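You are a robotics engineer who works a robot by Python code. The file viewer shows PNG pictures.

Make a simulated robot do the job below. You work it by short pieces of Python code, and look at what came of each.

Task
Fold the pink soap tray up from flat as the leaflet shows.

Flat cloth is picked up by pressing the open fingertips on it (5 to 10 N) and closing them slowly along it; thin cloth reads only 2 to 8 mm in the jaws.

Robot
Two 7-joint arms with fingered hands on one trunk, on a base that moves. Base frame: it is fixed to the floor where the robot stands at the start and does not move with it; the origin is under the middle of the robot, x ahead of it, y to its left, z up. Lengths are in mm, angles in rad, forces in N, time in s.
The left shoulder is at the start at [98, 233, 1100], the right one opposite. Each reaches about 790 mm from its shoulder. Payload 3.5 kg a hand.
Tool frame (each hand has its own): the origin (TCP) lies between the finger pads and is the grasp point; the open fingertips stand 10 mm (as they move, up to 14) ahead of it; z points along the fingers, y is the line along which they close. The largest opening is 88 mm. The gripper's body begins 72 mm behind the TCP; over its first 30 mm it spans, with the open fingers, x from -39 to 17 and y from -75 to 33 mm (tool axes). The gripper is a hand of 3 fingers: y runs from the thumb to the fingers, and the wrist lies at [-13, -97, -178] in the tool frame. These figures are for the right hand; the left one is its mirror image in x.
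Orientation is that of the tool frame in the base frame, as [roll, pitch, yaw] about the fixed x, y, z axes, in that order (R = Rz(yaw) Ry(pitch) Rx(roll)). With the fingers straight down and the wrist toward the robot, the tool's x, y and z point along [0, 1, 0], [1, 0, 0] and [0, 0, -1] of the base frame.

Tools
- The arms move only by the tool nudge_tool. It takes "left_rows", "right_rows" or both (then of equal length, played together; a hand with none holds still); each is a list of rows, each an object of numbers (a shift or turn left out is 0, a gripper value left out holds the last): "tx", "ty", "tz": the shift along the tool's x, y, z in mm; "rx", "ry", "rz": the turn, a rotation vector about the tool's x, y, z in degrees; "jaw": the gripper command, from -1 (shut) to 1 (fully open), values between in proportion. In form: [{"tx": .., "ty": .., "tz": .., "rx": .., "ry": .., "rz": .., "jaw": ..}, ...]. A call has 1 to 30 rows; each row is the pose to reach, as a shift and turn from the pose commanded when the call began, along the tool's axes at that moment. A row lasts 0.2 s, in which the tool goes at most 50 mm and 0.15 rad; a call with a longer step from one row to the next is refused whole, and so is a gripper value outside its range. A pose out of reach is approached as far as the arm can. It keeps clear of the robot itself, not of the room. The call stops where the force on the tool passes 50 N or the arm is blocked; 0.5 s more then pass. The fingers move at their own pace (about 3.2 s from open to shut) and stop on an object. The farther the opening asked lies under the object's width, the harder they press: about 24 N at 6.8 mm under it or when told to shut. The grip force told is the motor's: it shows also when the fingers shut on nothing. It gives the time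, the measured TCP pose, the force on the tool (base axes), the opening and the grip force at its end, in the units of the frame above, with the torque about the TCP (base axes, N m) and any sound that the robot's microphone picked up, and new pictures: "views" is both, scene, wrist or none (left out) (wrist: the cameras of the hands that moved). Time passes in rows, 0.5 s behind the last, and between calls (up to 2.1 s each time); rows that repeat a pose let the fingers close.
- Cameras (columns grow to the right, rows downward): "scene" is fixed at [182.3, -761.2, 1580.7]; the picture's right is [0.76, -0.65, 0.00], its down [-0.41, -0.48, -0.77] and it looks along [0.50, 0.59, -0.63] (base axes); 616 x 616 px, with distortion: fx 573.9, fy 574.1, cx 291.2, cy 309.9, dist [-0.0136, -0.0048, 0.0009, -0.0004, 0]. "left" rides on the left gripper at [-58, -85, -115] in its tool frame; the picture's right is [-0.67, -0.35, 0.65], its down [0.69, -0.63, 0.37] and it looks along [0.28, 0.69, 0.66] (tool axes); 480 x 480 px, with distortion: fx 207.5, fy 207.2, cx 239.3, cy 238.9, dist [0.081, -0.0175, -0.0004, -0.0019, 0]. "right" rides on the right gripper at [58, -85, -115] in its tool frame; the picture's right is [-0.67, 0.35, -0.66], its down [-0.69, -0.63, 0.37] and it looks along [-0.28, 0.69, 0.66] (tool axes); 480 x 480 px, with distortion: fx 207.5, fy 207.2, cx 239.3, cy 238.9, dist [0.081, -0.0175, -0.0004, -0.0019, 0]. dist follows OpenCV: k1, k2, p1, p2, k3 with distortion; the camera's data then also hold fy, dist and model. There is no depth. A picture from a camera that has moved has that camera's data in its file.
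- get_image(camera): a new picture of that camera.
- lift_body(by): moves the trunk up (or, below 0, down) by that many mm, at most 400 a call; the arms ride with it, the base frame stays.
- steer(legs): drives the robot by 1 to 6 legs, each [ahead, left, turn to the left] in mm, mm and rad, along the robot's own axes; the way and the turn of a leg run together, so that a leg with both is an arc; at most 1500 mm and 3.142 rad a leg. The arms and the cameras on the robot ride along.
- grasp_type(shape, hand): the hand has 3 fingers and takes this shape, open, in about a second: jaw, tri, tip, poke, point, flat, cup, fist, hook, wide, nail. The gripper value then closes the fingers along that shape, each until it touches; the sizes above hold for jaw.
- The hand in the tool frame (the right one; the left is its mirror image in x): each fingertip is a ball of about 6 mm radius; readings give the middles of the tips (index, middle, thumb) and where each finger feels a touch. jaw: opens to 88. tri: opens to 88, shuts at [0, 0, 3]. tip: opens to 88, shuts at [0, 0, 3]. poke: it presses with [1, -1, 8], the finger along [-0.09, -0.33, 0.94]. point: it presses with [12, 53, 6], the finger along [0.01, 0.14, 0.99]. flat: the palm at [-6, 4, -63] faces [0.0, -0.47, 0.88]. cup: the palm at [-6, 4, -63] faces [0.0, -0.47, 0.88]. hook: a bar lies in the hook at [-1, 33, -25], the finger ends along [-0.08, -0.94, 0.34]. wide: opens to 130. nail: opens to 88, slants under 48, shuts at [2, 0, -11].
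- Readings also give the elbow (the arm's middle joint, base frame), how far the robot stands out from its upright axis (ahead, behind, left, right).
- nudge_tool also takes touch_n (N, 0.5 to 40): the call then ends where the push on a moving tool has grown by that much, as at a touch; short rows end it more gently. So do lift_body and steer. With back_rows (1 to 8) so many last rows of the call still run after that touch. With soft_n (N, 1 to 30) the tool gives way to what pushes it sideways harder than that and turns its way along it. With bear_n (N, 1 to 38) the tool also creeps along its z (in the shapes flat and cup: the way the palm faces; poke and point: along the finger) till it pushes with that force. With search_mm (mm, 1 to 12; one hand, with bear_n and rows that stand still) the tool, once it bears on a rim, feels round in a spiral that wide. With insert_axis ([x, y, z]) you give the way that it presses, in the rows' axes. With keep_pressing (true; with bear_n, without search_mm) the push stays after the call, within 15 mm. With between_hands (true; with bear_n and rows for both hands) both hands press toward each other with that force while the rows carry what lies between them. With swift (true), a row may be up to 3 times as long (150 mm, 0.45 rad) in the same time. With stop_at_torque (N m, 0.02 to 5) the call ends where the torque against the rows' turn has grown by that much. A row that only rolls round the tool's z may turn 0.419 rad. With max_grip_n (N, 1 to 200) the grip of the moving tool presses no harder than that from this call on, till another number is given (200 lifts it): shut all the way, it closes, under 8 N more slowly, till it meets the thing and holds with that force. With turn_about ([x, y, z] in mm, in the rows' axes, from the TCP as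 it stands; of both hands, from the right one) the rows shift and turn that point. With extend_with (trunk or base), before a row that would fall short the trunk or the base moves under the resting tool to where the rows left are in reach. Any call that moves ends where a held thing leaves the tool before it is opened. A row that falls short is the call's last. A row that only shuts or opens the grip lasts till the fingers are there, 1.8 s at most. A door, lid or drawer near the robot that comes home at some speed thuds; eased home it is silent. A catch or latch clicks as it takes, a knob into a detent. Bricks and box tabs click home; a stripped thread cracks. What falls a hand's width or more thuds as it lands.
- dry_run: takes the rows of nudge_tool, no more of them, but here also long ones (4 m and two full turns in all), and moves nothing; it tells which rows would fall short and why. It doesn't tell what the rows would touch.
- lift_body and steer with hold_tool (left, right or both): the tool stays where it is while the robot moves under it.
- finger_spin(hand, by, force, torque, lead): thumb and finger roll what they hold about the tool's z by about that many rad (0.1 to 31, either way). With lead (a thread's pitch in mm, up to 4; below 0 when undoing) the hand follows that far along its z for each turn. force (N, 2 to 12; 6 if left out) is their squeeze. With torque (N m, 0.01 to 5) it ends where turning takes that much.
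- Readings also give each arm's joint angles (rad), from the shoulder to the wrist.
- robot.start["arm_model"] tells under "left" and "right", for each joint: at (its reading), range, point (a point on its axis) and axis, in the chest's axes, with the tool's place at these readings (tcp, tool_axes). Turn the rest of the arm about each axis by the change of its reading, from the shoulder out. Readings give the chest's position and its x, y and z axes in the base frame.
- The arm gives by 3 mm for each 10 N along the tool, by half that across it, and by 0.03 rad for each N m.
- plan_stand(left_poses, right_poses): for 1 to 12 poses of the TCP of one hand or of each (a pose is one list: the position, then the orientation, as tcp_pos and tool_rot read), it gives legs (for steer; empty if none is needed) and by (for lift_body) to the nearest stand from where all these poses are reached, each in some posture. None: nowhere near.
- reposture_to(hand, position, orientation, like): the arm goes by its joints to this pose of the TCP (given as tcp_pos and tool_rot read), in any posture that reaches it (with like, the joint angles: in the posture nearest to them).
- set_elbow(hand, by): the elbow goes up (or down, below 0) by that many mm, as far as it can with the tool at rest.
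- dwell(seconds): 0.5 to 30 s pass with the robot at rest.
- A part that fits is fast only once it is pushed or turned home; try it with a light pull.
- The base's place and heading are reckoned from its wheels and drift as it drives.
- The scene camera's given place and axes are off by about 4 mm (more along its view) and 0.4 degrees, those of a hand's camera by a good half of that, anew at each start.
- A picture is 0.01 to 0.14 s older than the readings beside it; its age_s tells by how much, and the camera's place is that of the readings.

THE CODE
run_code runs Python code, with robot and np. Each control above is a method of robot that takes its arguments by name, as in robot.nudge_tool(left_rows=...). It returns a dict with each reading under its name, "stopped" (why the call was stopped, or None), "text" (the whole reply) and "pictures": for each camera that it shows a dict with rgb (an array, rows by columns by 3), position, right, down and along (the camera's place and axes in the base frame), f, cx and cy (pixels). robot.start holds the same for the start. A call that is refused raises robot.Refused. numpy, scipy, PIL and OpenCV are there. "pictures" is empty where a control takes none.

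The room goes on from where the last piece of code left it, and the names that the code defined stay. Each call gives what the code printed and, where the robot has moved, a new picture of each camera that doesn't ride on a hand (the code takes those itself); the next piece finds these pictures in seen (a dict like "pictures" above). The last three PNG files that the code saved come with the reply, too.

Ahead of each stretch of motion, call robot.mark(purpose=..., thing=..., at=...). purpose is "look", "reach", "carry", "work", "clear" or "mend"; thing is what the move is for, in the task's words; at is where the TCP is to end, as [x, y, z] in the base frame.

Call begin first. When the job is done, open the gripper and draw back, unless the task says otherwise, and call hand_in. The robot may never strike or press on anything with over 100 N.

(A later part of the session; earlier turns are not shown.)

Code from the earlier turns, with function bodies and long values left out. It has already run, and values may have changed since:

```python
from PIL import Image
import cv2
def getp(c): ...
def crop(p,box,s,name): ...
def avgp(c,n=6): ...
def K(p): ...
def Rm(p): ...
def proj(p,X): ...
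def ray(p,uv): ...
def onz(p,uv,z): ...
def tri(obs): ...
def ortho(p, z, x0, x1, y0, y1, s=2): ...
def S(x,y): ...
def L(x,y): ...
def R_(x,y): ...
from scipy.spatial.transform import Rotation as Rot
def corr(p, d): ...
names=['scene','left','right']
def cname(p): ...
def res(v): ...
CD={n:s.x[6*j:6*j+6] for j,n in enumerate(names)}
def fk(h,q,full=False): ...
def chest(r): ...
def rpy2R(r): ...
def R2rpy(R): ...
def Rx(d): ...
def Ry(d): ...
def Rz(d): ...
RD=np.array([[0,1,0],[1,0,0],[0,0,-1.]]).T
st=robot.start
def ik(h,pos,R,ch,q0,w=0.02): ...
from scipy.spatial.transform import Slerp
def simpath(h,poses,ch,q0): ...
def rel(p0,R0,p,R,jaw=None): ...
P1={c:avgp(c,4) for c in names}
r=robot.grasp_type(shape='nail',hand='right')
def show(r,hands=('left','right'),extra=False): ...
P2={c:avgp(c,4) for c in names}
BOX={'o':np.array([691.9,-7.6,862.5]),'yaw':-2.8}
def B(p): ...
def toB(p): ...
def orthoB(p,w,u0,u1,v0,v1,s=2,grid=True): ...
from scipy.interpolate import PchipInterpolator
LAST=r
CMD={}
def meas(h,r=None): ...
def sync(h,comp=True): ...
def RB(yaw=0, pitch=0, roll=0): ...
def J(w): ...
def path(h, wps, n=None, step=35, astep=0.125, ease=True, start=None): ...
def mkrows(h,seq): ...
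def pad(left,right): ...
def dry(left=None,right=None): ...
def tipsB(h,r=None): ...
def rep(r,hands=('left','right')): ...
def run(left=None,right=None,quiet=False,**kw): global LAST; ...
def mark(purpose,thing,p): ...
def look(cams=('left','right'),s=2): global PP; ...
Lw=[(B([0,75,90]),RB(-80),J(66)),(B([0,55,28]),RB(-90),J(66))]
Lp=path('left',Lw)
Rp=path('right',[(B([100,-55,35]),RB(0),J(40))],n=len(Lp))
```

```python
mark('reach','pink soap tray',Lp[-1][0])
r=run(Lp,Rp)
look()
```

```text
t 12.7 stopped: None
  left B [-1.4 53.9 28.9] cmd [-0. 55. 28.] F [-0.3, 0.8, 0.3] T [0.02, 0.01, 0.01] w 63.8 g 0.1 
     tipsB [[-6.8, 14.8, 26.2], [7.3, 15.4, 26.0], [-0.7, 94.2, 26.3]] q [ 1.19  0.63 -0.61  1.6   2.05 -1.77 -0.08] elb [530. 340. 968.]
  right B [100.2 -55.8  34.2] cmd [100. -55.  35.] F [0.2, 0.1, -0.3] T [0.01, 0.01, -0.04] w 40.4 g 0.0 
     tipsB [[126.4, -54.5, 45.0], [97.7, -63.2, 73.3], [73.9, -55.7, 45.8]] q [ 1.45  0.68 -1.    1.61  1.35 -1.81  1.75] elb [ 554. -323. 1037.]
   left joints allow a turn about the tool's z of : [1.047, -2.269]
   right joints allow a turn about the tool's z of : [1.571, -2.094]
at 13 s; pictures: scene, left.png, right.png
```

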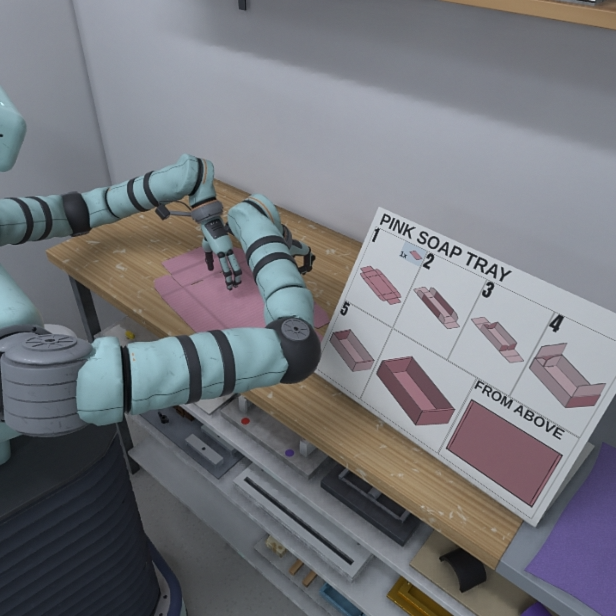

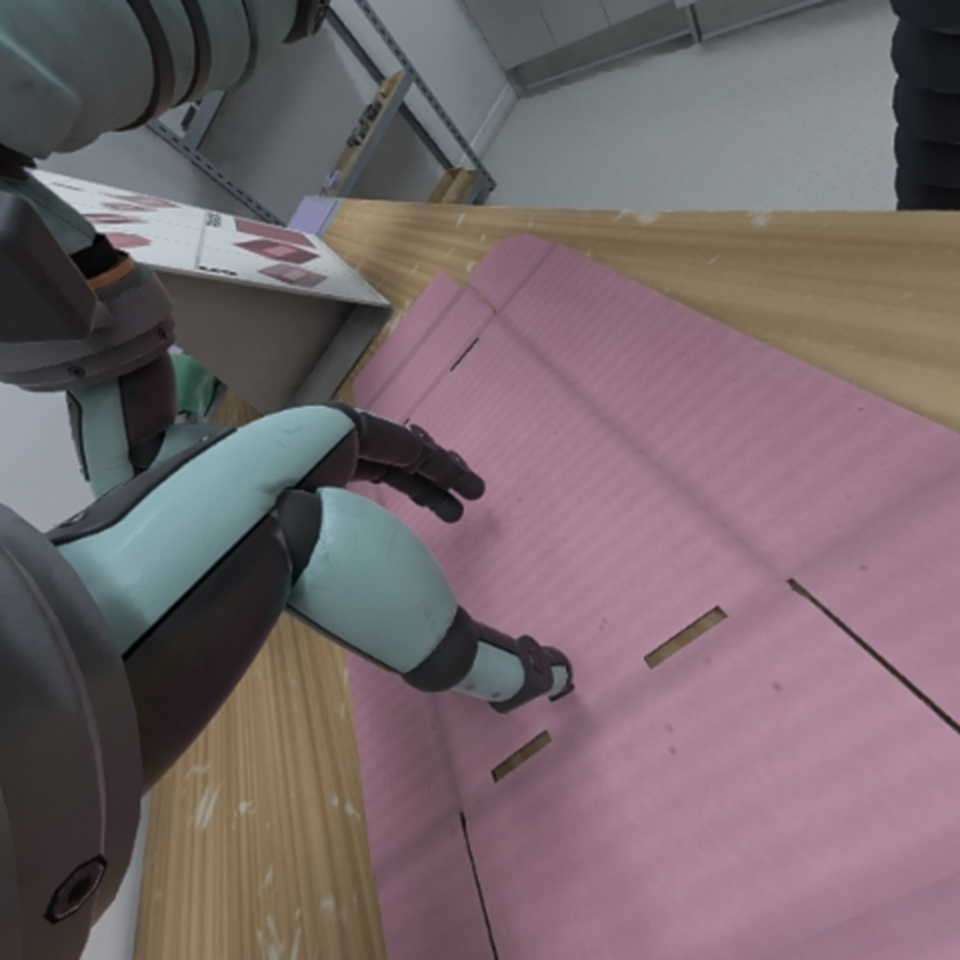

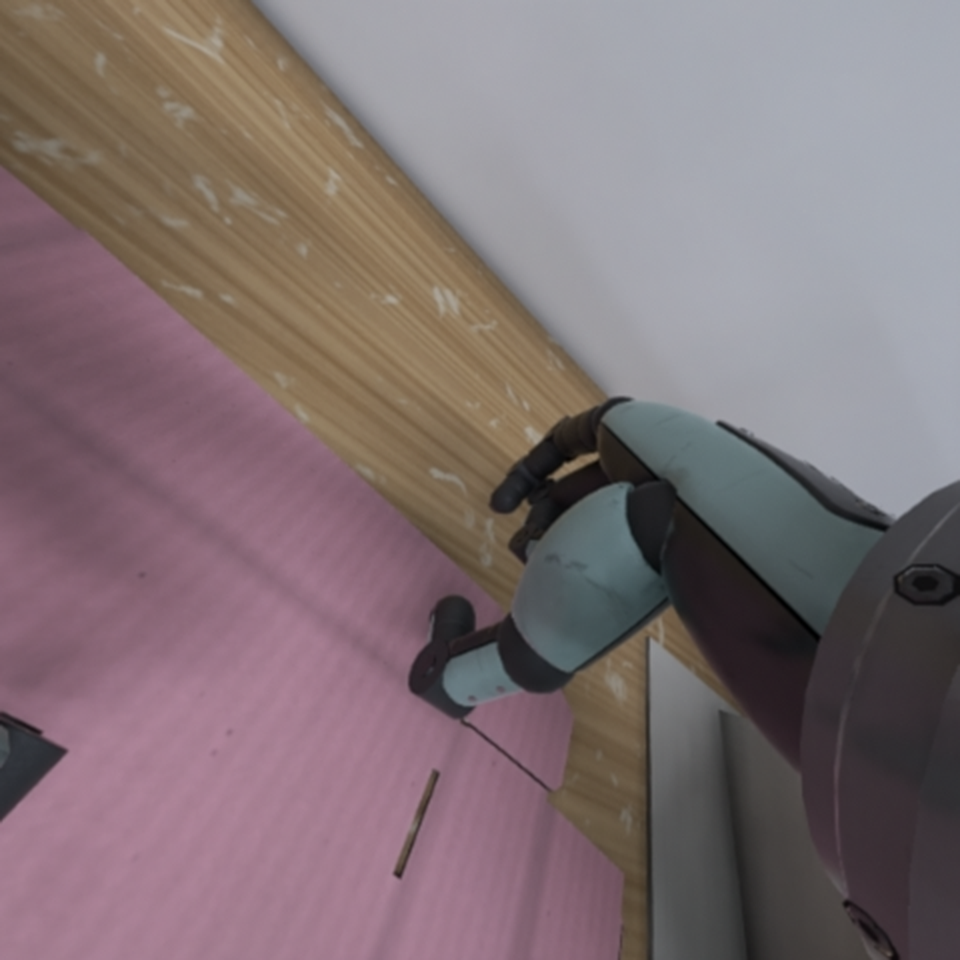

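```python
P3=PP
def gam(name,g=0.65):
    Image.fromarray((255*(np.array(Image.open(name))/255.)**g).astype(np.uint8)).save(name)
mark('work','pink soap tray',B([0,55,10]))
r=run(left=path('left',[(B([0,55,4]),RB(-90))],n=5,ease=False),touch_n=3)
r=run(left=[CMD['left']]*3,bear_n=12,keep_pressing=True)
print(r['text'])
look(())
crop(PP['scene'],(270,220,340,290),12,'a.png');gam('a.png')
crop(PP['right'],(190,190,330,370),6,'b.png');gam('b.png')
Image.fromarray(orthoB(corr(PP['right'],CD['right']),1.7,-30,160,-200,130,3)).save('c.png')
```

```text
t 14.4 stopped: stopped in row 5 (left hand): the force on the tool changed by as much as was asked; the commanded pose now lies on the row's line, as far along as the tool got
  left B [-0.8 55.7  9.5] cmd [-0.8 55.7  9.5] F [-0.3, 0.1, -0.4] T [-0.03, -0.04, 0.01] w 63.9 g 0.0 
     tipsB [[-6.2, 16.5, 6.8], [7.9, 17.2, 6.6], [-0.1, 96.0, 6.9]] q [ 1.15  0.6  -0.59  1.59  2.   -1.77 -0.12] elb [522. 339. 956.]
  right B [100.  -55.7  34.4] cmd [100. -55.  35.] F [1.0, 0.4, 0.1] T [0.0, -0.02, 0.01] w 40.4 g 0.0 
     tipsB [[126.2, -54.4, 45.2], [97.5, -63.1, 73.5], [73.7, -55.6, 46.0]] q [ 1.45  0.68 -1.    1.61  1.34 -1.81  1.75] elb [ 552. -328. 1038.]
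   left joints allow a turn about the tool's z of : [1.222, -2.094]
   stopped in row 5 (left hand) : the force on the tool changed by as much as was asked; the commanded pose now lies on the row's line, as far along as the tool got
t 15.2 stopped: None
  left B [-0.4 55.4  7.9] cmd [-0.4 55.3  4. ] F [0.4, 0.4, 13.0] T [-0.19, -0.04, 0.05] w 63.9 g 0.0 
     tipsB [[-5.7, 16.2, 5.5], [8.6, 17.9, 6.9], [0.4, 95.7, 5.0]] q [ 1.14  0.6  -0.59  1.58  2.   -1.76 -0.13] elb [522. 339. 956.]
  right B [ 99.4 -56.2  35.3] cmd [100. -55.  35.] F [0.1, -0.1, 0.3] T [0.0, 0.04, 0.0] w 40.4 g 0.0 
     tipsB [[125.6, -54.8, 46.1], [96.9, -63.6, 74.4], [73.1, -56.0, 46.9]] q [ 1.45  0.68 -1.    1.61  1.34 -1.8   1.75] elb [ 552. -328. 1038.]
   left_mean force : [0.79, -0.21, 8.5]
   left_still pressing with : 12
   left_touch : [None, [8.4, 38.9, 9.9], [-3.1, -44.6, 9.3]]
   right_mean force : [0.06, 0.39, 0.33]
   left joints allow a turn about the tool's z of : [1.222, -2.094]
t: 15.2
left_tcp_pos: [695.2, 47.2, 870.4]
left_tool_rot: [3.135, -0.001, -0.05]
left_force: [0.4, 0.4, 13.0]
left_mean force: [0.79, -0.21, 8.5]
left_still pressing with: 12
left_torque: [-0.19, -0.04, 0.05]
left_grip_width: 63.9
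left_grasp_force: 0.0
left_shape: jaw
left_fingertips: [[-5.3, 39.2, 2.7], [9.0, 37.5, 1.3], [0.7, -40.3, 2.6]]
left_touch: [-, [8.4, 38.9, 9.9], [-3.1, -44.6, 9.3]]
left_joint angles: [1.14, 0.6, -0.59, 1.583, 1.998, -1.758, -0.129]
left_elbow: [522.2, 339.4, 955.7]
right_tcp_pos: [789.4, -69.1, 897.8]
right_tool_rot: [-3.139, 0.003, 1.529]
right_force: [0.1, -0.1, 0.3]
right_mean force: [0.06, 0.39, 0.33]
right_torque: [0.0, 0.04, 0.0]
right_grip_width: 40.4
right_grasp_force: 0.0
right_shape: nail
right_fingertips: [[1.1, 26.2, -10.9], [-7.5, -2.6, -39.1], [0.3, -26.3, -11.5]]
right_joint angles: [1.452, 0.681, -1.004, 1.607, 1.342, -1.805, 1.749]
right_elbow: [552.1, -327.5, 1037.8]
left joints allow a turn about the tool's z of: [1.222, -2.094]
trunk travel left (down, up): [-167.0, 287.0]
robot x, y, heading: [168.9, -3.1, -0.003]
stands out: [675.0, 242.0, 413.0, 394.0]
chest position: [210.3, 0.4, 1086.3]
chest axes: [[0.9758, -0.0011, -0.2186], [0.0012, 1.0, 0.0002], [0.2186, -0.0004, 0.9758]]
at 15 s; pictures: scene, a.png, b.png, c.png
```

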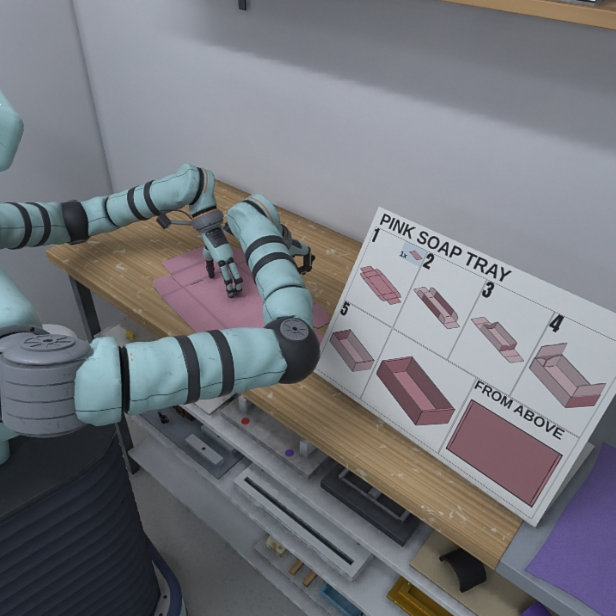

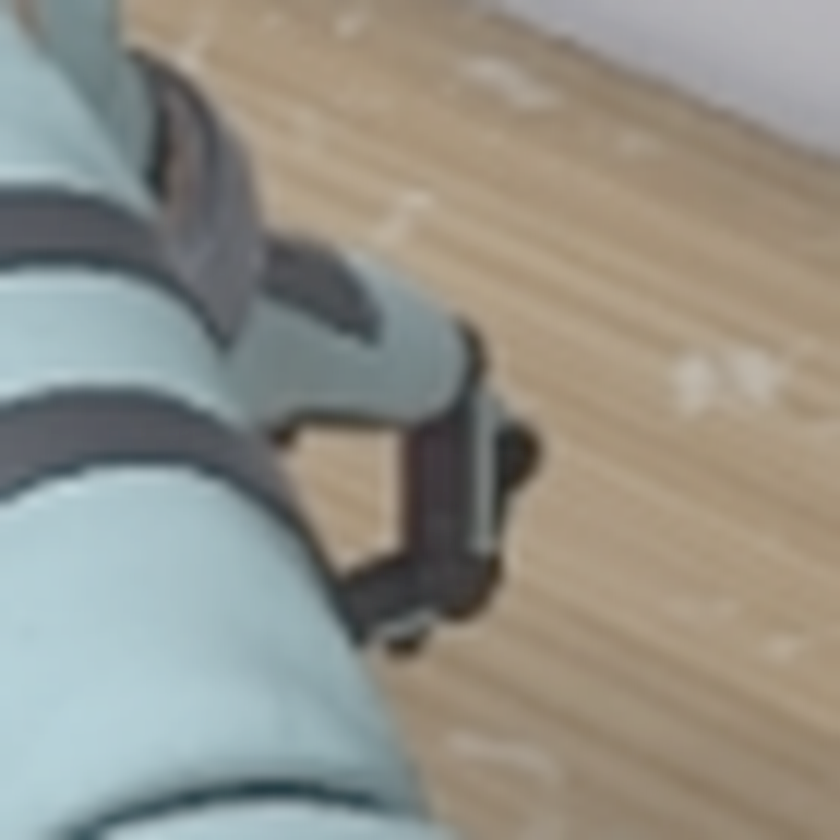

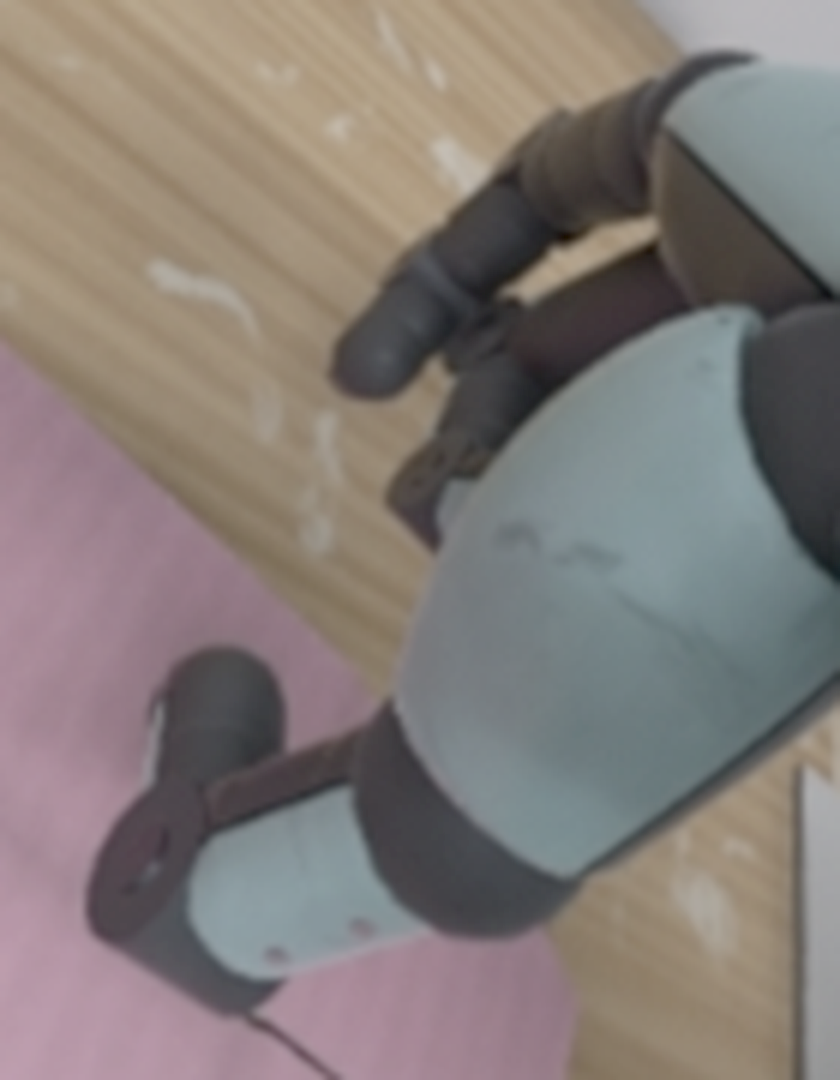

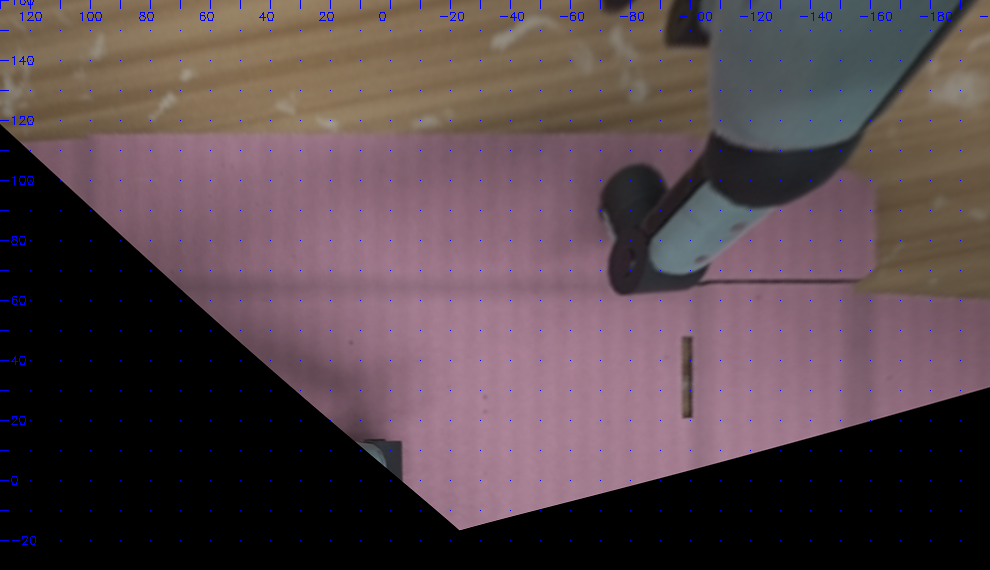

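```python
BOX['o'][2]=860.
def profile(p,h,r=None,s=7,x=0):
    pos,R=meas(h,r)
    ys=np.arange(-85,85,1/s); zs=np.arange(-110,20,1/s); Y,Z=np.meshgrid(ys,zs)
    uv=proj(p,pos+np.stack([np.full(Y.size,x),Y.ravel(),Z.ravel()],1)@R.T).astype(np.float32)
    im=cv2.remap(p['rgb'],uv[:,0].reshape(Y.shape),uv[:,1].reshape(Y.shape),cv2.INTER_CUBIC)
    im=(255*(im/255.)**.65).astype(np.uint8)
    for y in range(-80,81,10):
        cv2.putText(im,str(y),((y+85)*s-10,12),0,.4,(0,0,255),1)
        for z in range(-100,20,10): cv2.circle(im,((y+85)*s,(z+110)*s),1,(0,0,255),-1)
    for z in range(-100,20,10): cv2.putText(im,str(z),(0,(z+110)*s+4),0,.4,(0,0,255),1)
    for t in (r or LAST)[h+'_fingertips']: cv2.circle(im,(int((t[1]+85)*s),int((t[2]+110)*s)),6*s,(255,0,0),1)
    return im
Image.fromarray(profile(corr(PP['right'],CD['right']),'right')).save('a.png')
Image.fromarray(profile(corr(PP['left'],CD['left']),'left')).save('b.png')
```

```text
at 15 s; pictures: a.png, b.png
```

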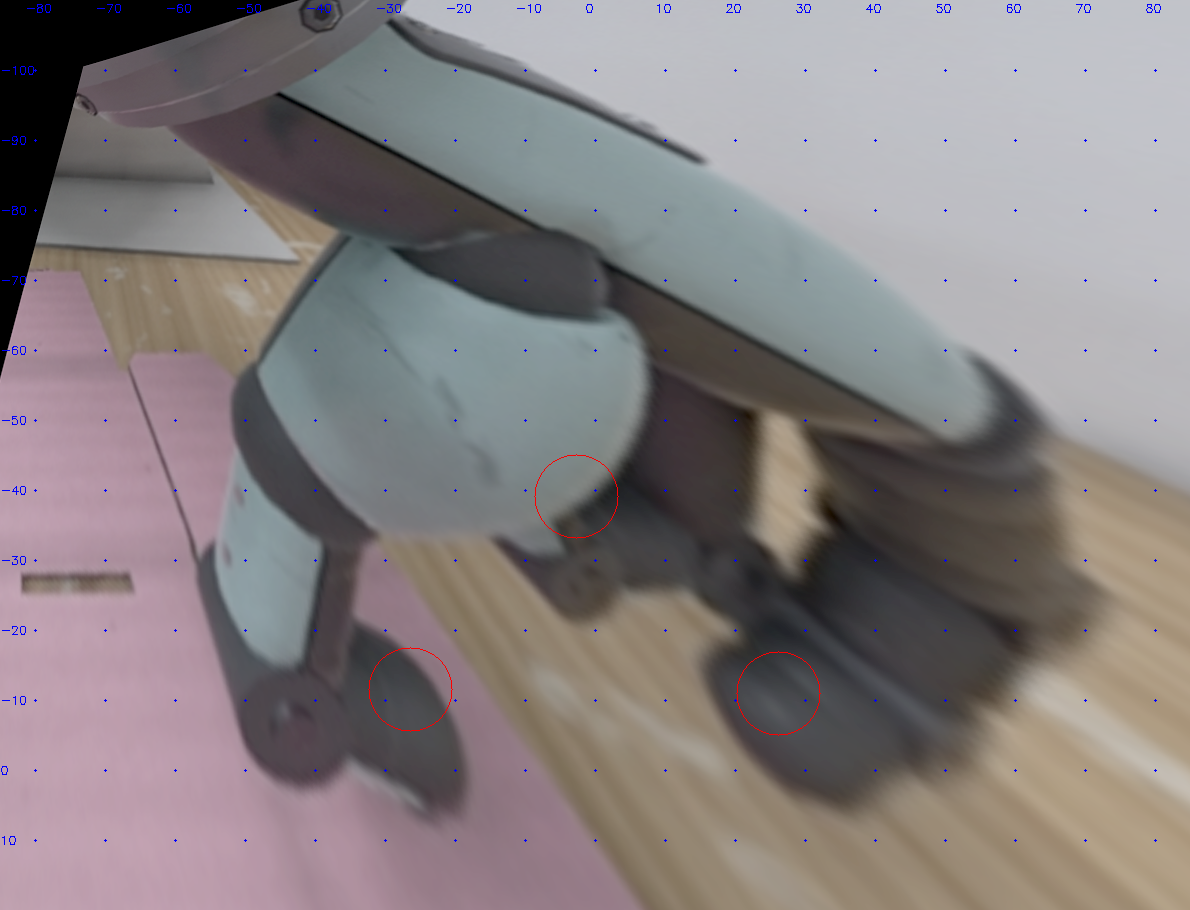

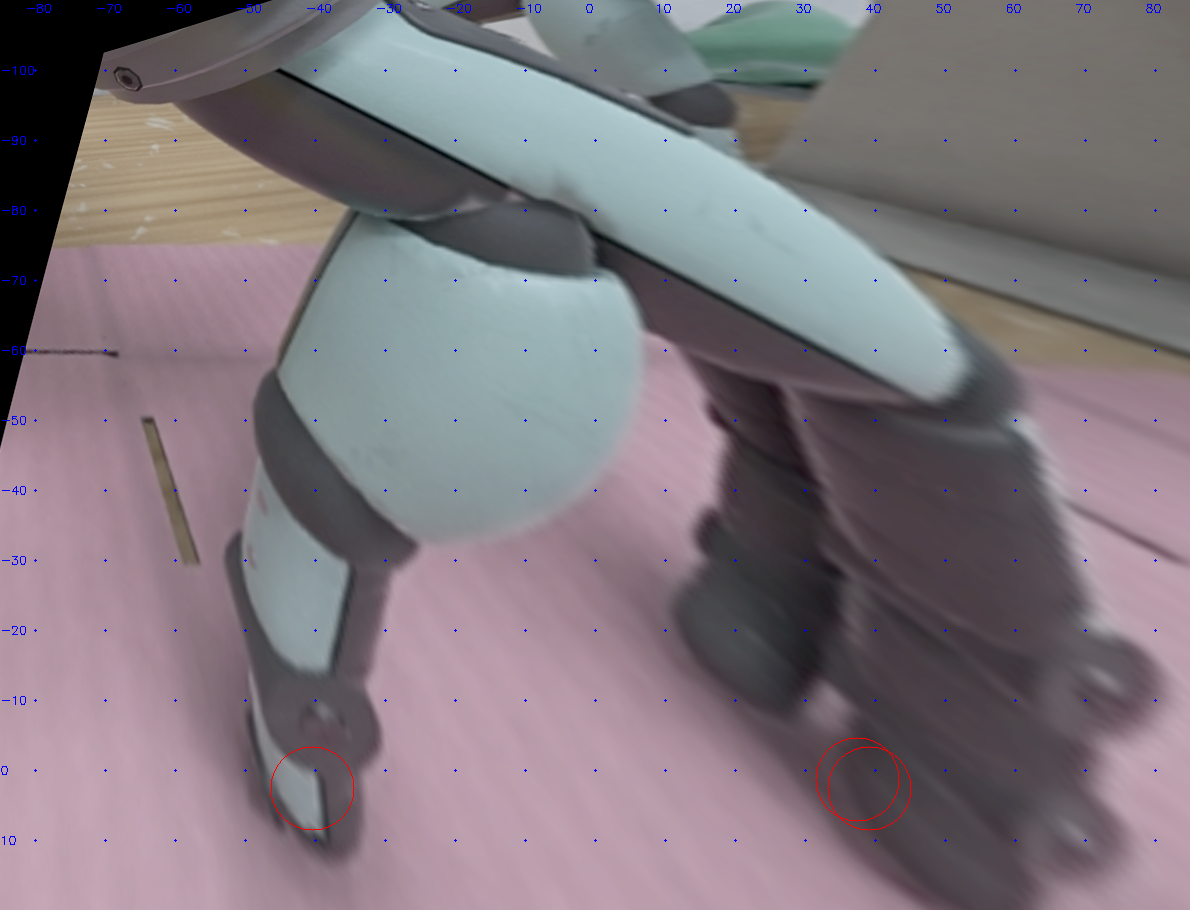

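```python
TIP={'right':{'i':np.array([1.1,26.2,-10.9]),'t':np.array([0.3,-26.3,-11.5])},'left':{'i':np.array([-1.1,26.2,-10.9]),'t':np.array([-0.3,-26.3,-11.5])}}
def tp(h,f,pB,R,jaw=None): 
    t=TIP[h][f] if isinstance(f,str) else np.array(f)
    return (B(pB)-R@t,R,jaw)
Rf=RB(0,-4)
w1=tp('right','i',[128,-60,14],Rf)
mark('reach','far long wall of the pink soap tray',tp('right','i',[128,-60,8],Rf)[0])
r=run(right=path('right',[w1],n=3,ease=False),quiet=True)
r=run(right=path('right',[tp('right','i',[128,-60,4],Rf)],n=7,ease=False),touch_n=1.8)
```

```text
t 18.3 stopped: stopped in row 7 (right hand): the force on the tool changed by as much as was asked; the commanded pose now lies on the row's line, as far along as the tool got
  left B [-0.7 55.1 10.8] cmd [-0.4 55.3  6.5] F [-0.5, -0.6, 12.2] T [-0.15, -0.01, 0.02] w 64.7 g 1.6 
     tipsB [[-5.8, 18.4, 7.9], [8.3, 16.7, 8.5], [-0.8, 92.9, 7.9]] q [ 1.14  0.6  -0.59  1.58  2.   -1.76 -0.13] elb [527. 334. 954.]
  right B [100.7 -61.3  -2.9] cmd [100.7 -61.3  -2.9] F [-0.3, 0.2, 1.3] T [0.01, -0.01, 0.02] w 39.9 g 0.0 
     tipsB [[127.6, -60.1, 6.1], [101.0, -68.9, 36.3], [75.3, -61.1, 10.5]] q [ 1.4   0.66 -1.01  1.54  1.32 -1.74  1.68] elb [ 550. -324. 1017.]
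   left_still pressing with : 12
   left_touch : [[-7.9, 40.7, 8.9], [9.0, 38.2, 9.0], [-2.7, -43.6, 9.1]]
   right_touch : [[3.5, 23.0, -4.5], None, None]
   right joints allow a turn about the tool's z of : [1.571, -1.92]
   stopped in row 7 (right hand) : the force on the tool changed by as much as was asked; the commanded pose now lies on the row's line, as far along as the tool got
at 18 s; pictures: scene
```

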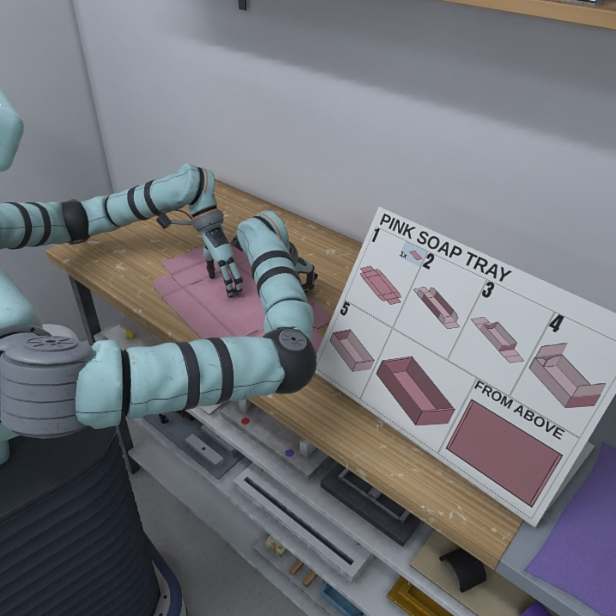

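```python
def shiftB(h,d,R=None,jaw=None): return (CMD[h][0]+Rz(BOX['yaw'])@np.array(d,float),CMD[h][1] if R is None else R,jaw)
w=shiftB('right',[-9,0,0])
mark('work','far long wall of the pink soap tray',w[0])
r=run(right=path('right',[w],n=5,ease=False),bear_n=2.5)
look(('right',))
crop(PP['right'],(190,200,300,310),8,'b.png');gam('b.png')
Image.fromarray(orthoB(corr(PP['right'],CD['right']),1.7,-30,160,-200,130,3)).save('c.png')
```

```text
t 19.8 stopped: None
  left B [-0.7 55.  10.8] cmd [-0.4 55.3  6.5] F [-0.8, -0.1, 12.2] T [-0.18, -0.04, -0.04] w 66.0 g 0.7 
     tipsB [[-5.8, 17.4, 7.4], [8.3, 16.6, 8.5], [-0.3, 93.7, 7.8]] q [ 1.14  0.6  -0.59  1.59  2.   -1.76 -0.13] elb [522. 340. 956.]
  right B [ 93.1 -61.6  -1.5] cmd [ 92.3 -61.6  -3. ] F [5.0, -0.4, 4.8] T [0.02, -0.05, 0.02] w 43.6 g 0.0 
     tipsB [[122.4, -61.3, 6.7], [93.3, -69.1, 37.7], [67.7, -61.4, 11.8]] q [ 1.39  0.67 -1.02  1.58  1.33 -1.76  1.71] elb [ 546. -328. 1020.]
   left_still pressing with : 12
   left_touch : [None, [7.7, 38.4, 9.0], [-2.7, -42.3, 8.7]]
   right_touch : [[0.5, 27.4, -4.7], None, None]
   right joints allow a turn about the tool's z of : [1.047, -2.094]
at 20 s; pictures: scene, right.png, b.png, c.png
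```

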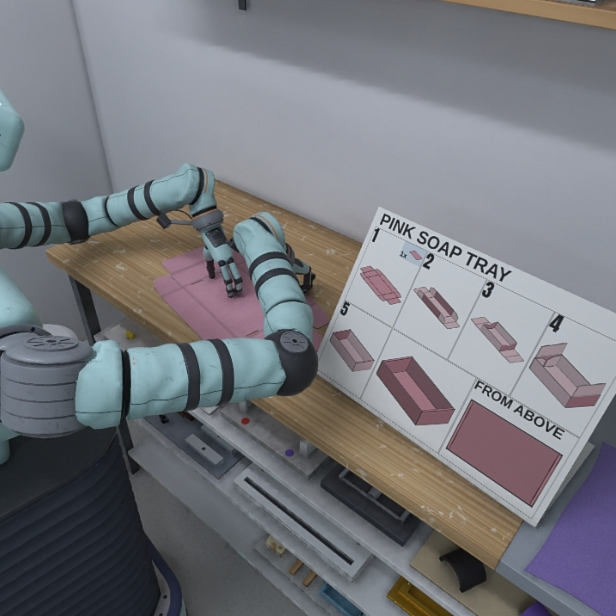

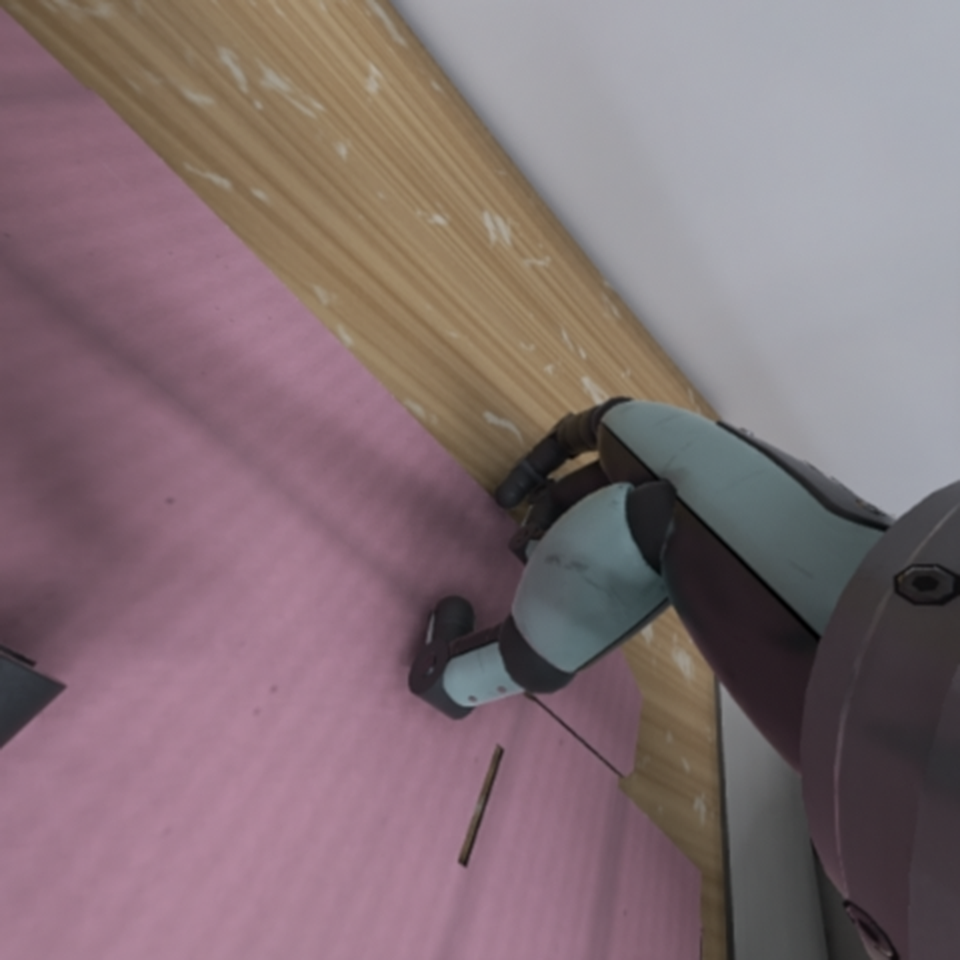

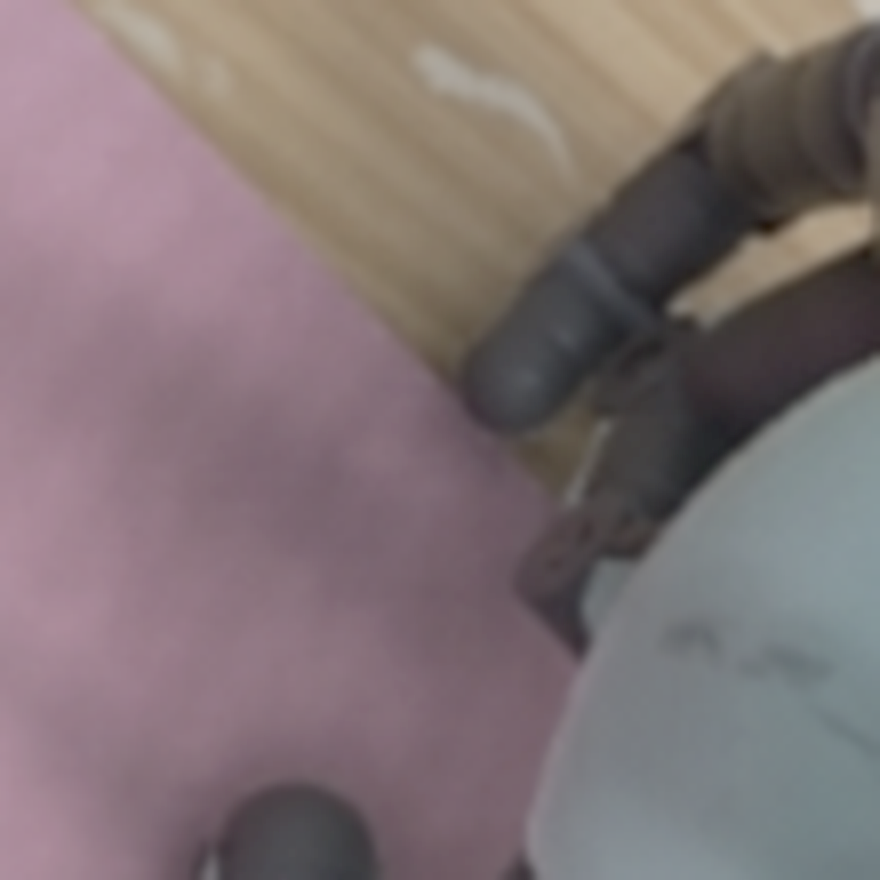

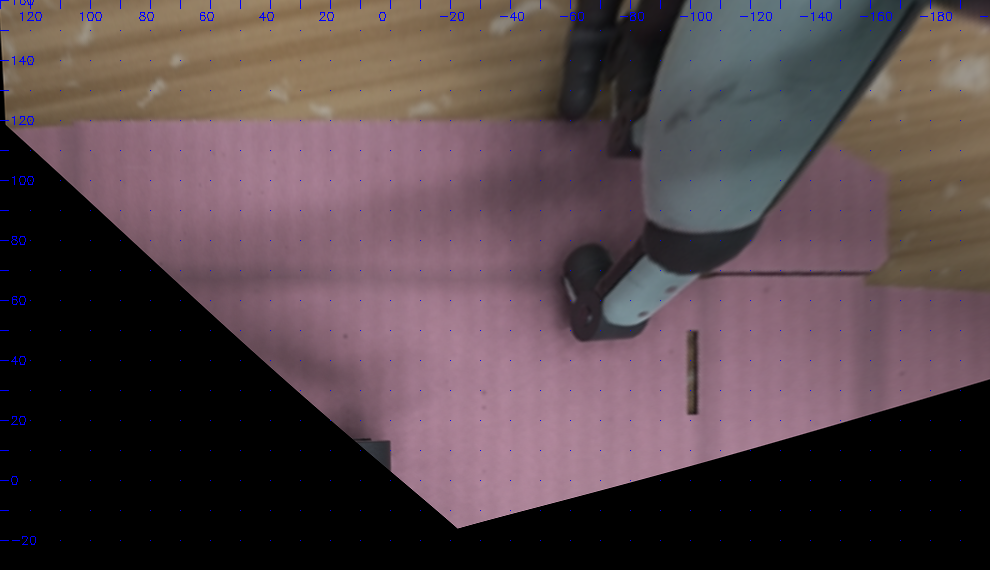

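```python
print(robot.get_image(camera='right').keys())
print(LAST['right_fingertips'],LAST['right_tool_rot'])
def about(h,f,R,d=(0,0,0),jaw=None):
    t=TIP[h][f] if isinstance(f,str) else np.array(f)
    return (CMD[h][0]+CMD[h][1]@t+Rz(BOX['yaw'])@np.array(d,float)-R@t,R,jaw)
w=about('right','i',RB(0,-1.5),[-1.5,0,0.3])
r=run(right=path('right',[w],n=3,ease=False))
print(LAST['right_fingertips'],LAST['right_tool_rot'])
```

```text
dict_keys(['stopped', 'text', 'taken', 'pictures'])
[[0.2, 28.6, -10.2], [-7.5, -2.6, -39.1], [0.3, -26.3, -11.5]] [-3.072, 0.0, 1.526]
t 20.6 stopped: None
  left B [-1.1 55.  10.8] cmd [-0.4 55.3  6.5] F [-2.7, 0.9, 12.4] T [-0.19, -0.06, -0.11] w 66.2 g 0.6 
     tipsB [[-6.3, 17.4, 7.4], [6.5, 15.9, 8.2], [-0.6, 93.6, 7.8]] q [ 1.14  0.6  -0.59  1.59  2.   -1.76 -0.13] elb [519. 337. 954.]
  right B [ 93.4 -61.9  -3. ] cmd [ 91.3 -61.6  -3.9] F [6.8, -1.8, 3.0] T [-0.01, -0.08, -0.01] w 41.7 g 0.1 
     tipsB [[121.2, -62.1, 6.3], [92.0, -69.4, 36.2], [67.4, -61.6, 9.3]] q [ 1.38  0.68 -1.02  1.61  1.28 -1.75  1.74] elb [ 551. -331. 1016.]
   left_still pressing with : 12
   left_touch : [[-8.1, 42.8, 9.4], [8.8, 37.3, 9.1], [-2.3, -44.1, 8.9]]
   right_touch : [[-1.2, 24.9, -3.9], None, None]
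   right joints allow a turn about the tool's z of : [1.047, -2.094]
[[-0.3, 27.5, -10.1], [-7.5, -2.6, -39.1], [0.3, -26.3, -11.5]] [-3.111, -0.001, 1.524]
at 21 s; pictures: scene
```

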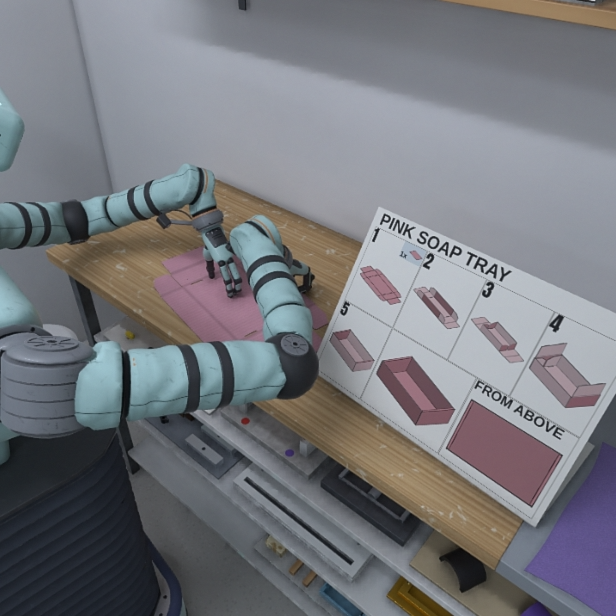

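```python
A0=CMD['right']
def arcfar(th): 
    t=np.radians(th); return (A0[0]+Rz(BOX['yaw'])@np.array([-51*(1-np.cos(t)),0,51*np.sin(t)+0.9]),A0[1],None)
seq=[arcfar(t) for t in [1,3,6,10,14,18]]
mark('work','far long wall of the pink soap tray',seq[-1][0])
r=run(right=seq)
look(('right','left'))
crop(PP['right'],(190,200,300,310),8,'b.png');gam('b.png')
```

```text
t 22.7 stopped: None
  left B [-1.6 54.   9.8] cmd [-0.4 55.3  6.5] F [-2.1, 0.0, 12.1] T [-0.16, -0.05, -0.11] w 66.1 g 0.7 
     tipsB [[-7.4, 16.1, 7.7], [5.9, 15.0, 7.2], [-0.8, 93.6, 6.7]] q [ 1.14  0.6  -0.59  1.58  2.   -1.76 -0.13] elb [519. 337. 954.]
  right B [ 88.7 -60.4  13.5] cmd [ 88.8 -61.6  12.8] F [-0.5, -0.3, 0.1] T [0.01, -0.04, 0.0] w 40.3 g 0.0 
     tipsB [[113.4, -59.4, 23.4], [87.4, -67.8, 52.7], [62.8, -60.1, 25.9]] q [ 1.4   0.69 -1.01  1.63  1.33 -1.79  1.76] elb [ 550. -331. 1024.]
   left_still pressing with : 12
   left_touch : [None, [8.3, 37.9, 8.5], [-2.4, -43.8, 8.6]]
   right joints allow a turn about the tool's z of : [1.571, -2.094]
at 23 s; pictures: scene, right.png, left.png, b.png
```

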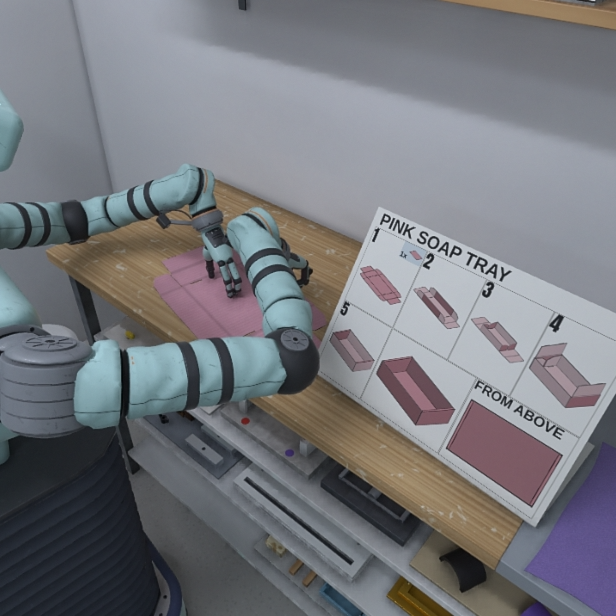

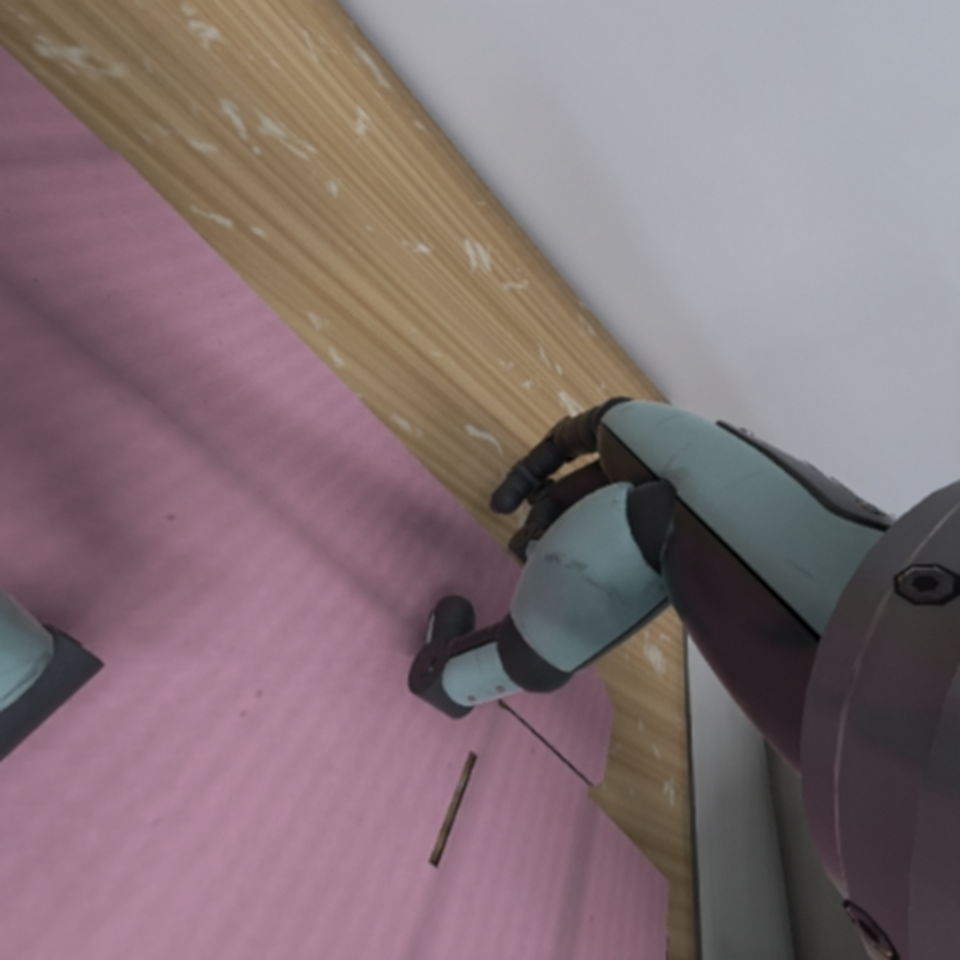

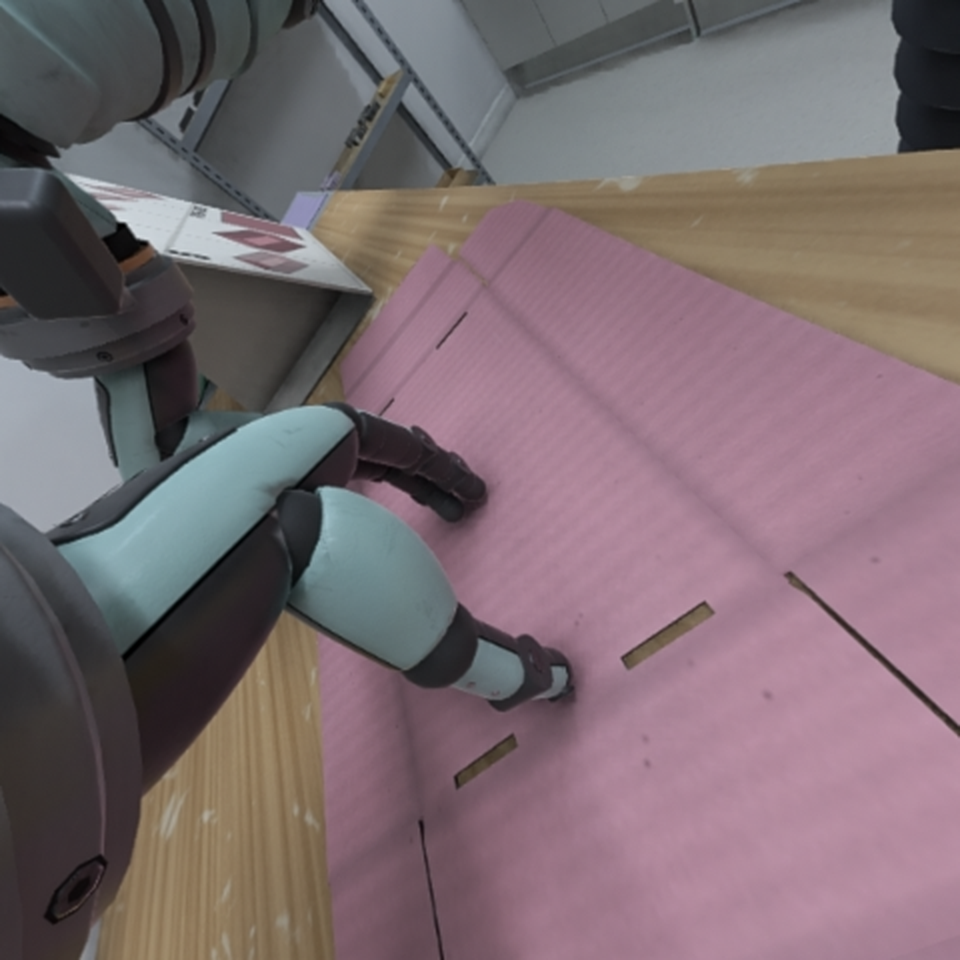

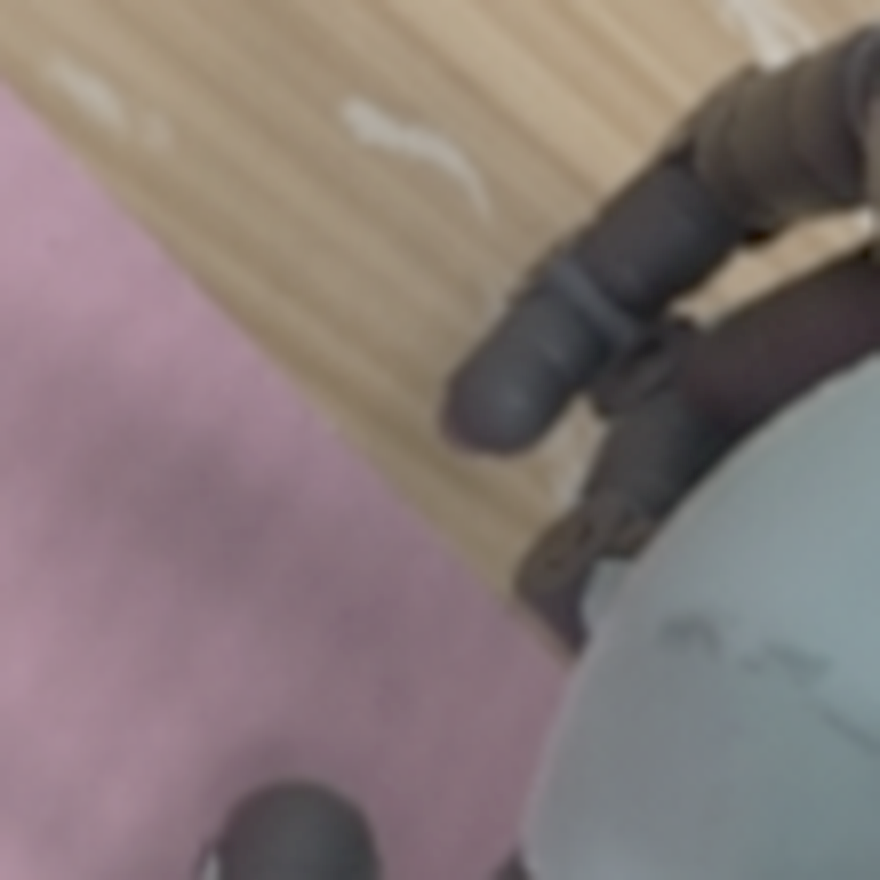

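```python
Image.fromarray(orthoB(corr(PP['right'],CD['right']),1.7,-30,160,-200,130,3)).save('a.png')
Image.fromarray(orthoB(corr(PP['left'],CD['left']),1.7,-130,130,-220,160,3)).save('b.png')
pl=avgp('left',8)
a=Image.fromarray(pl['rgb']).crop((300,280,420,350)).resize((1200,700),Image.BICUBIC); a.save('c.png')
print(toB(pl['position']))
```

```text
[-59.48753785 142.11196247 125.        ]
at 23 s; pictures: a.png, b.png, c.png
```

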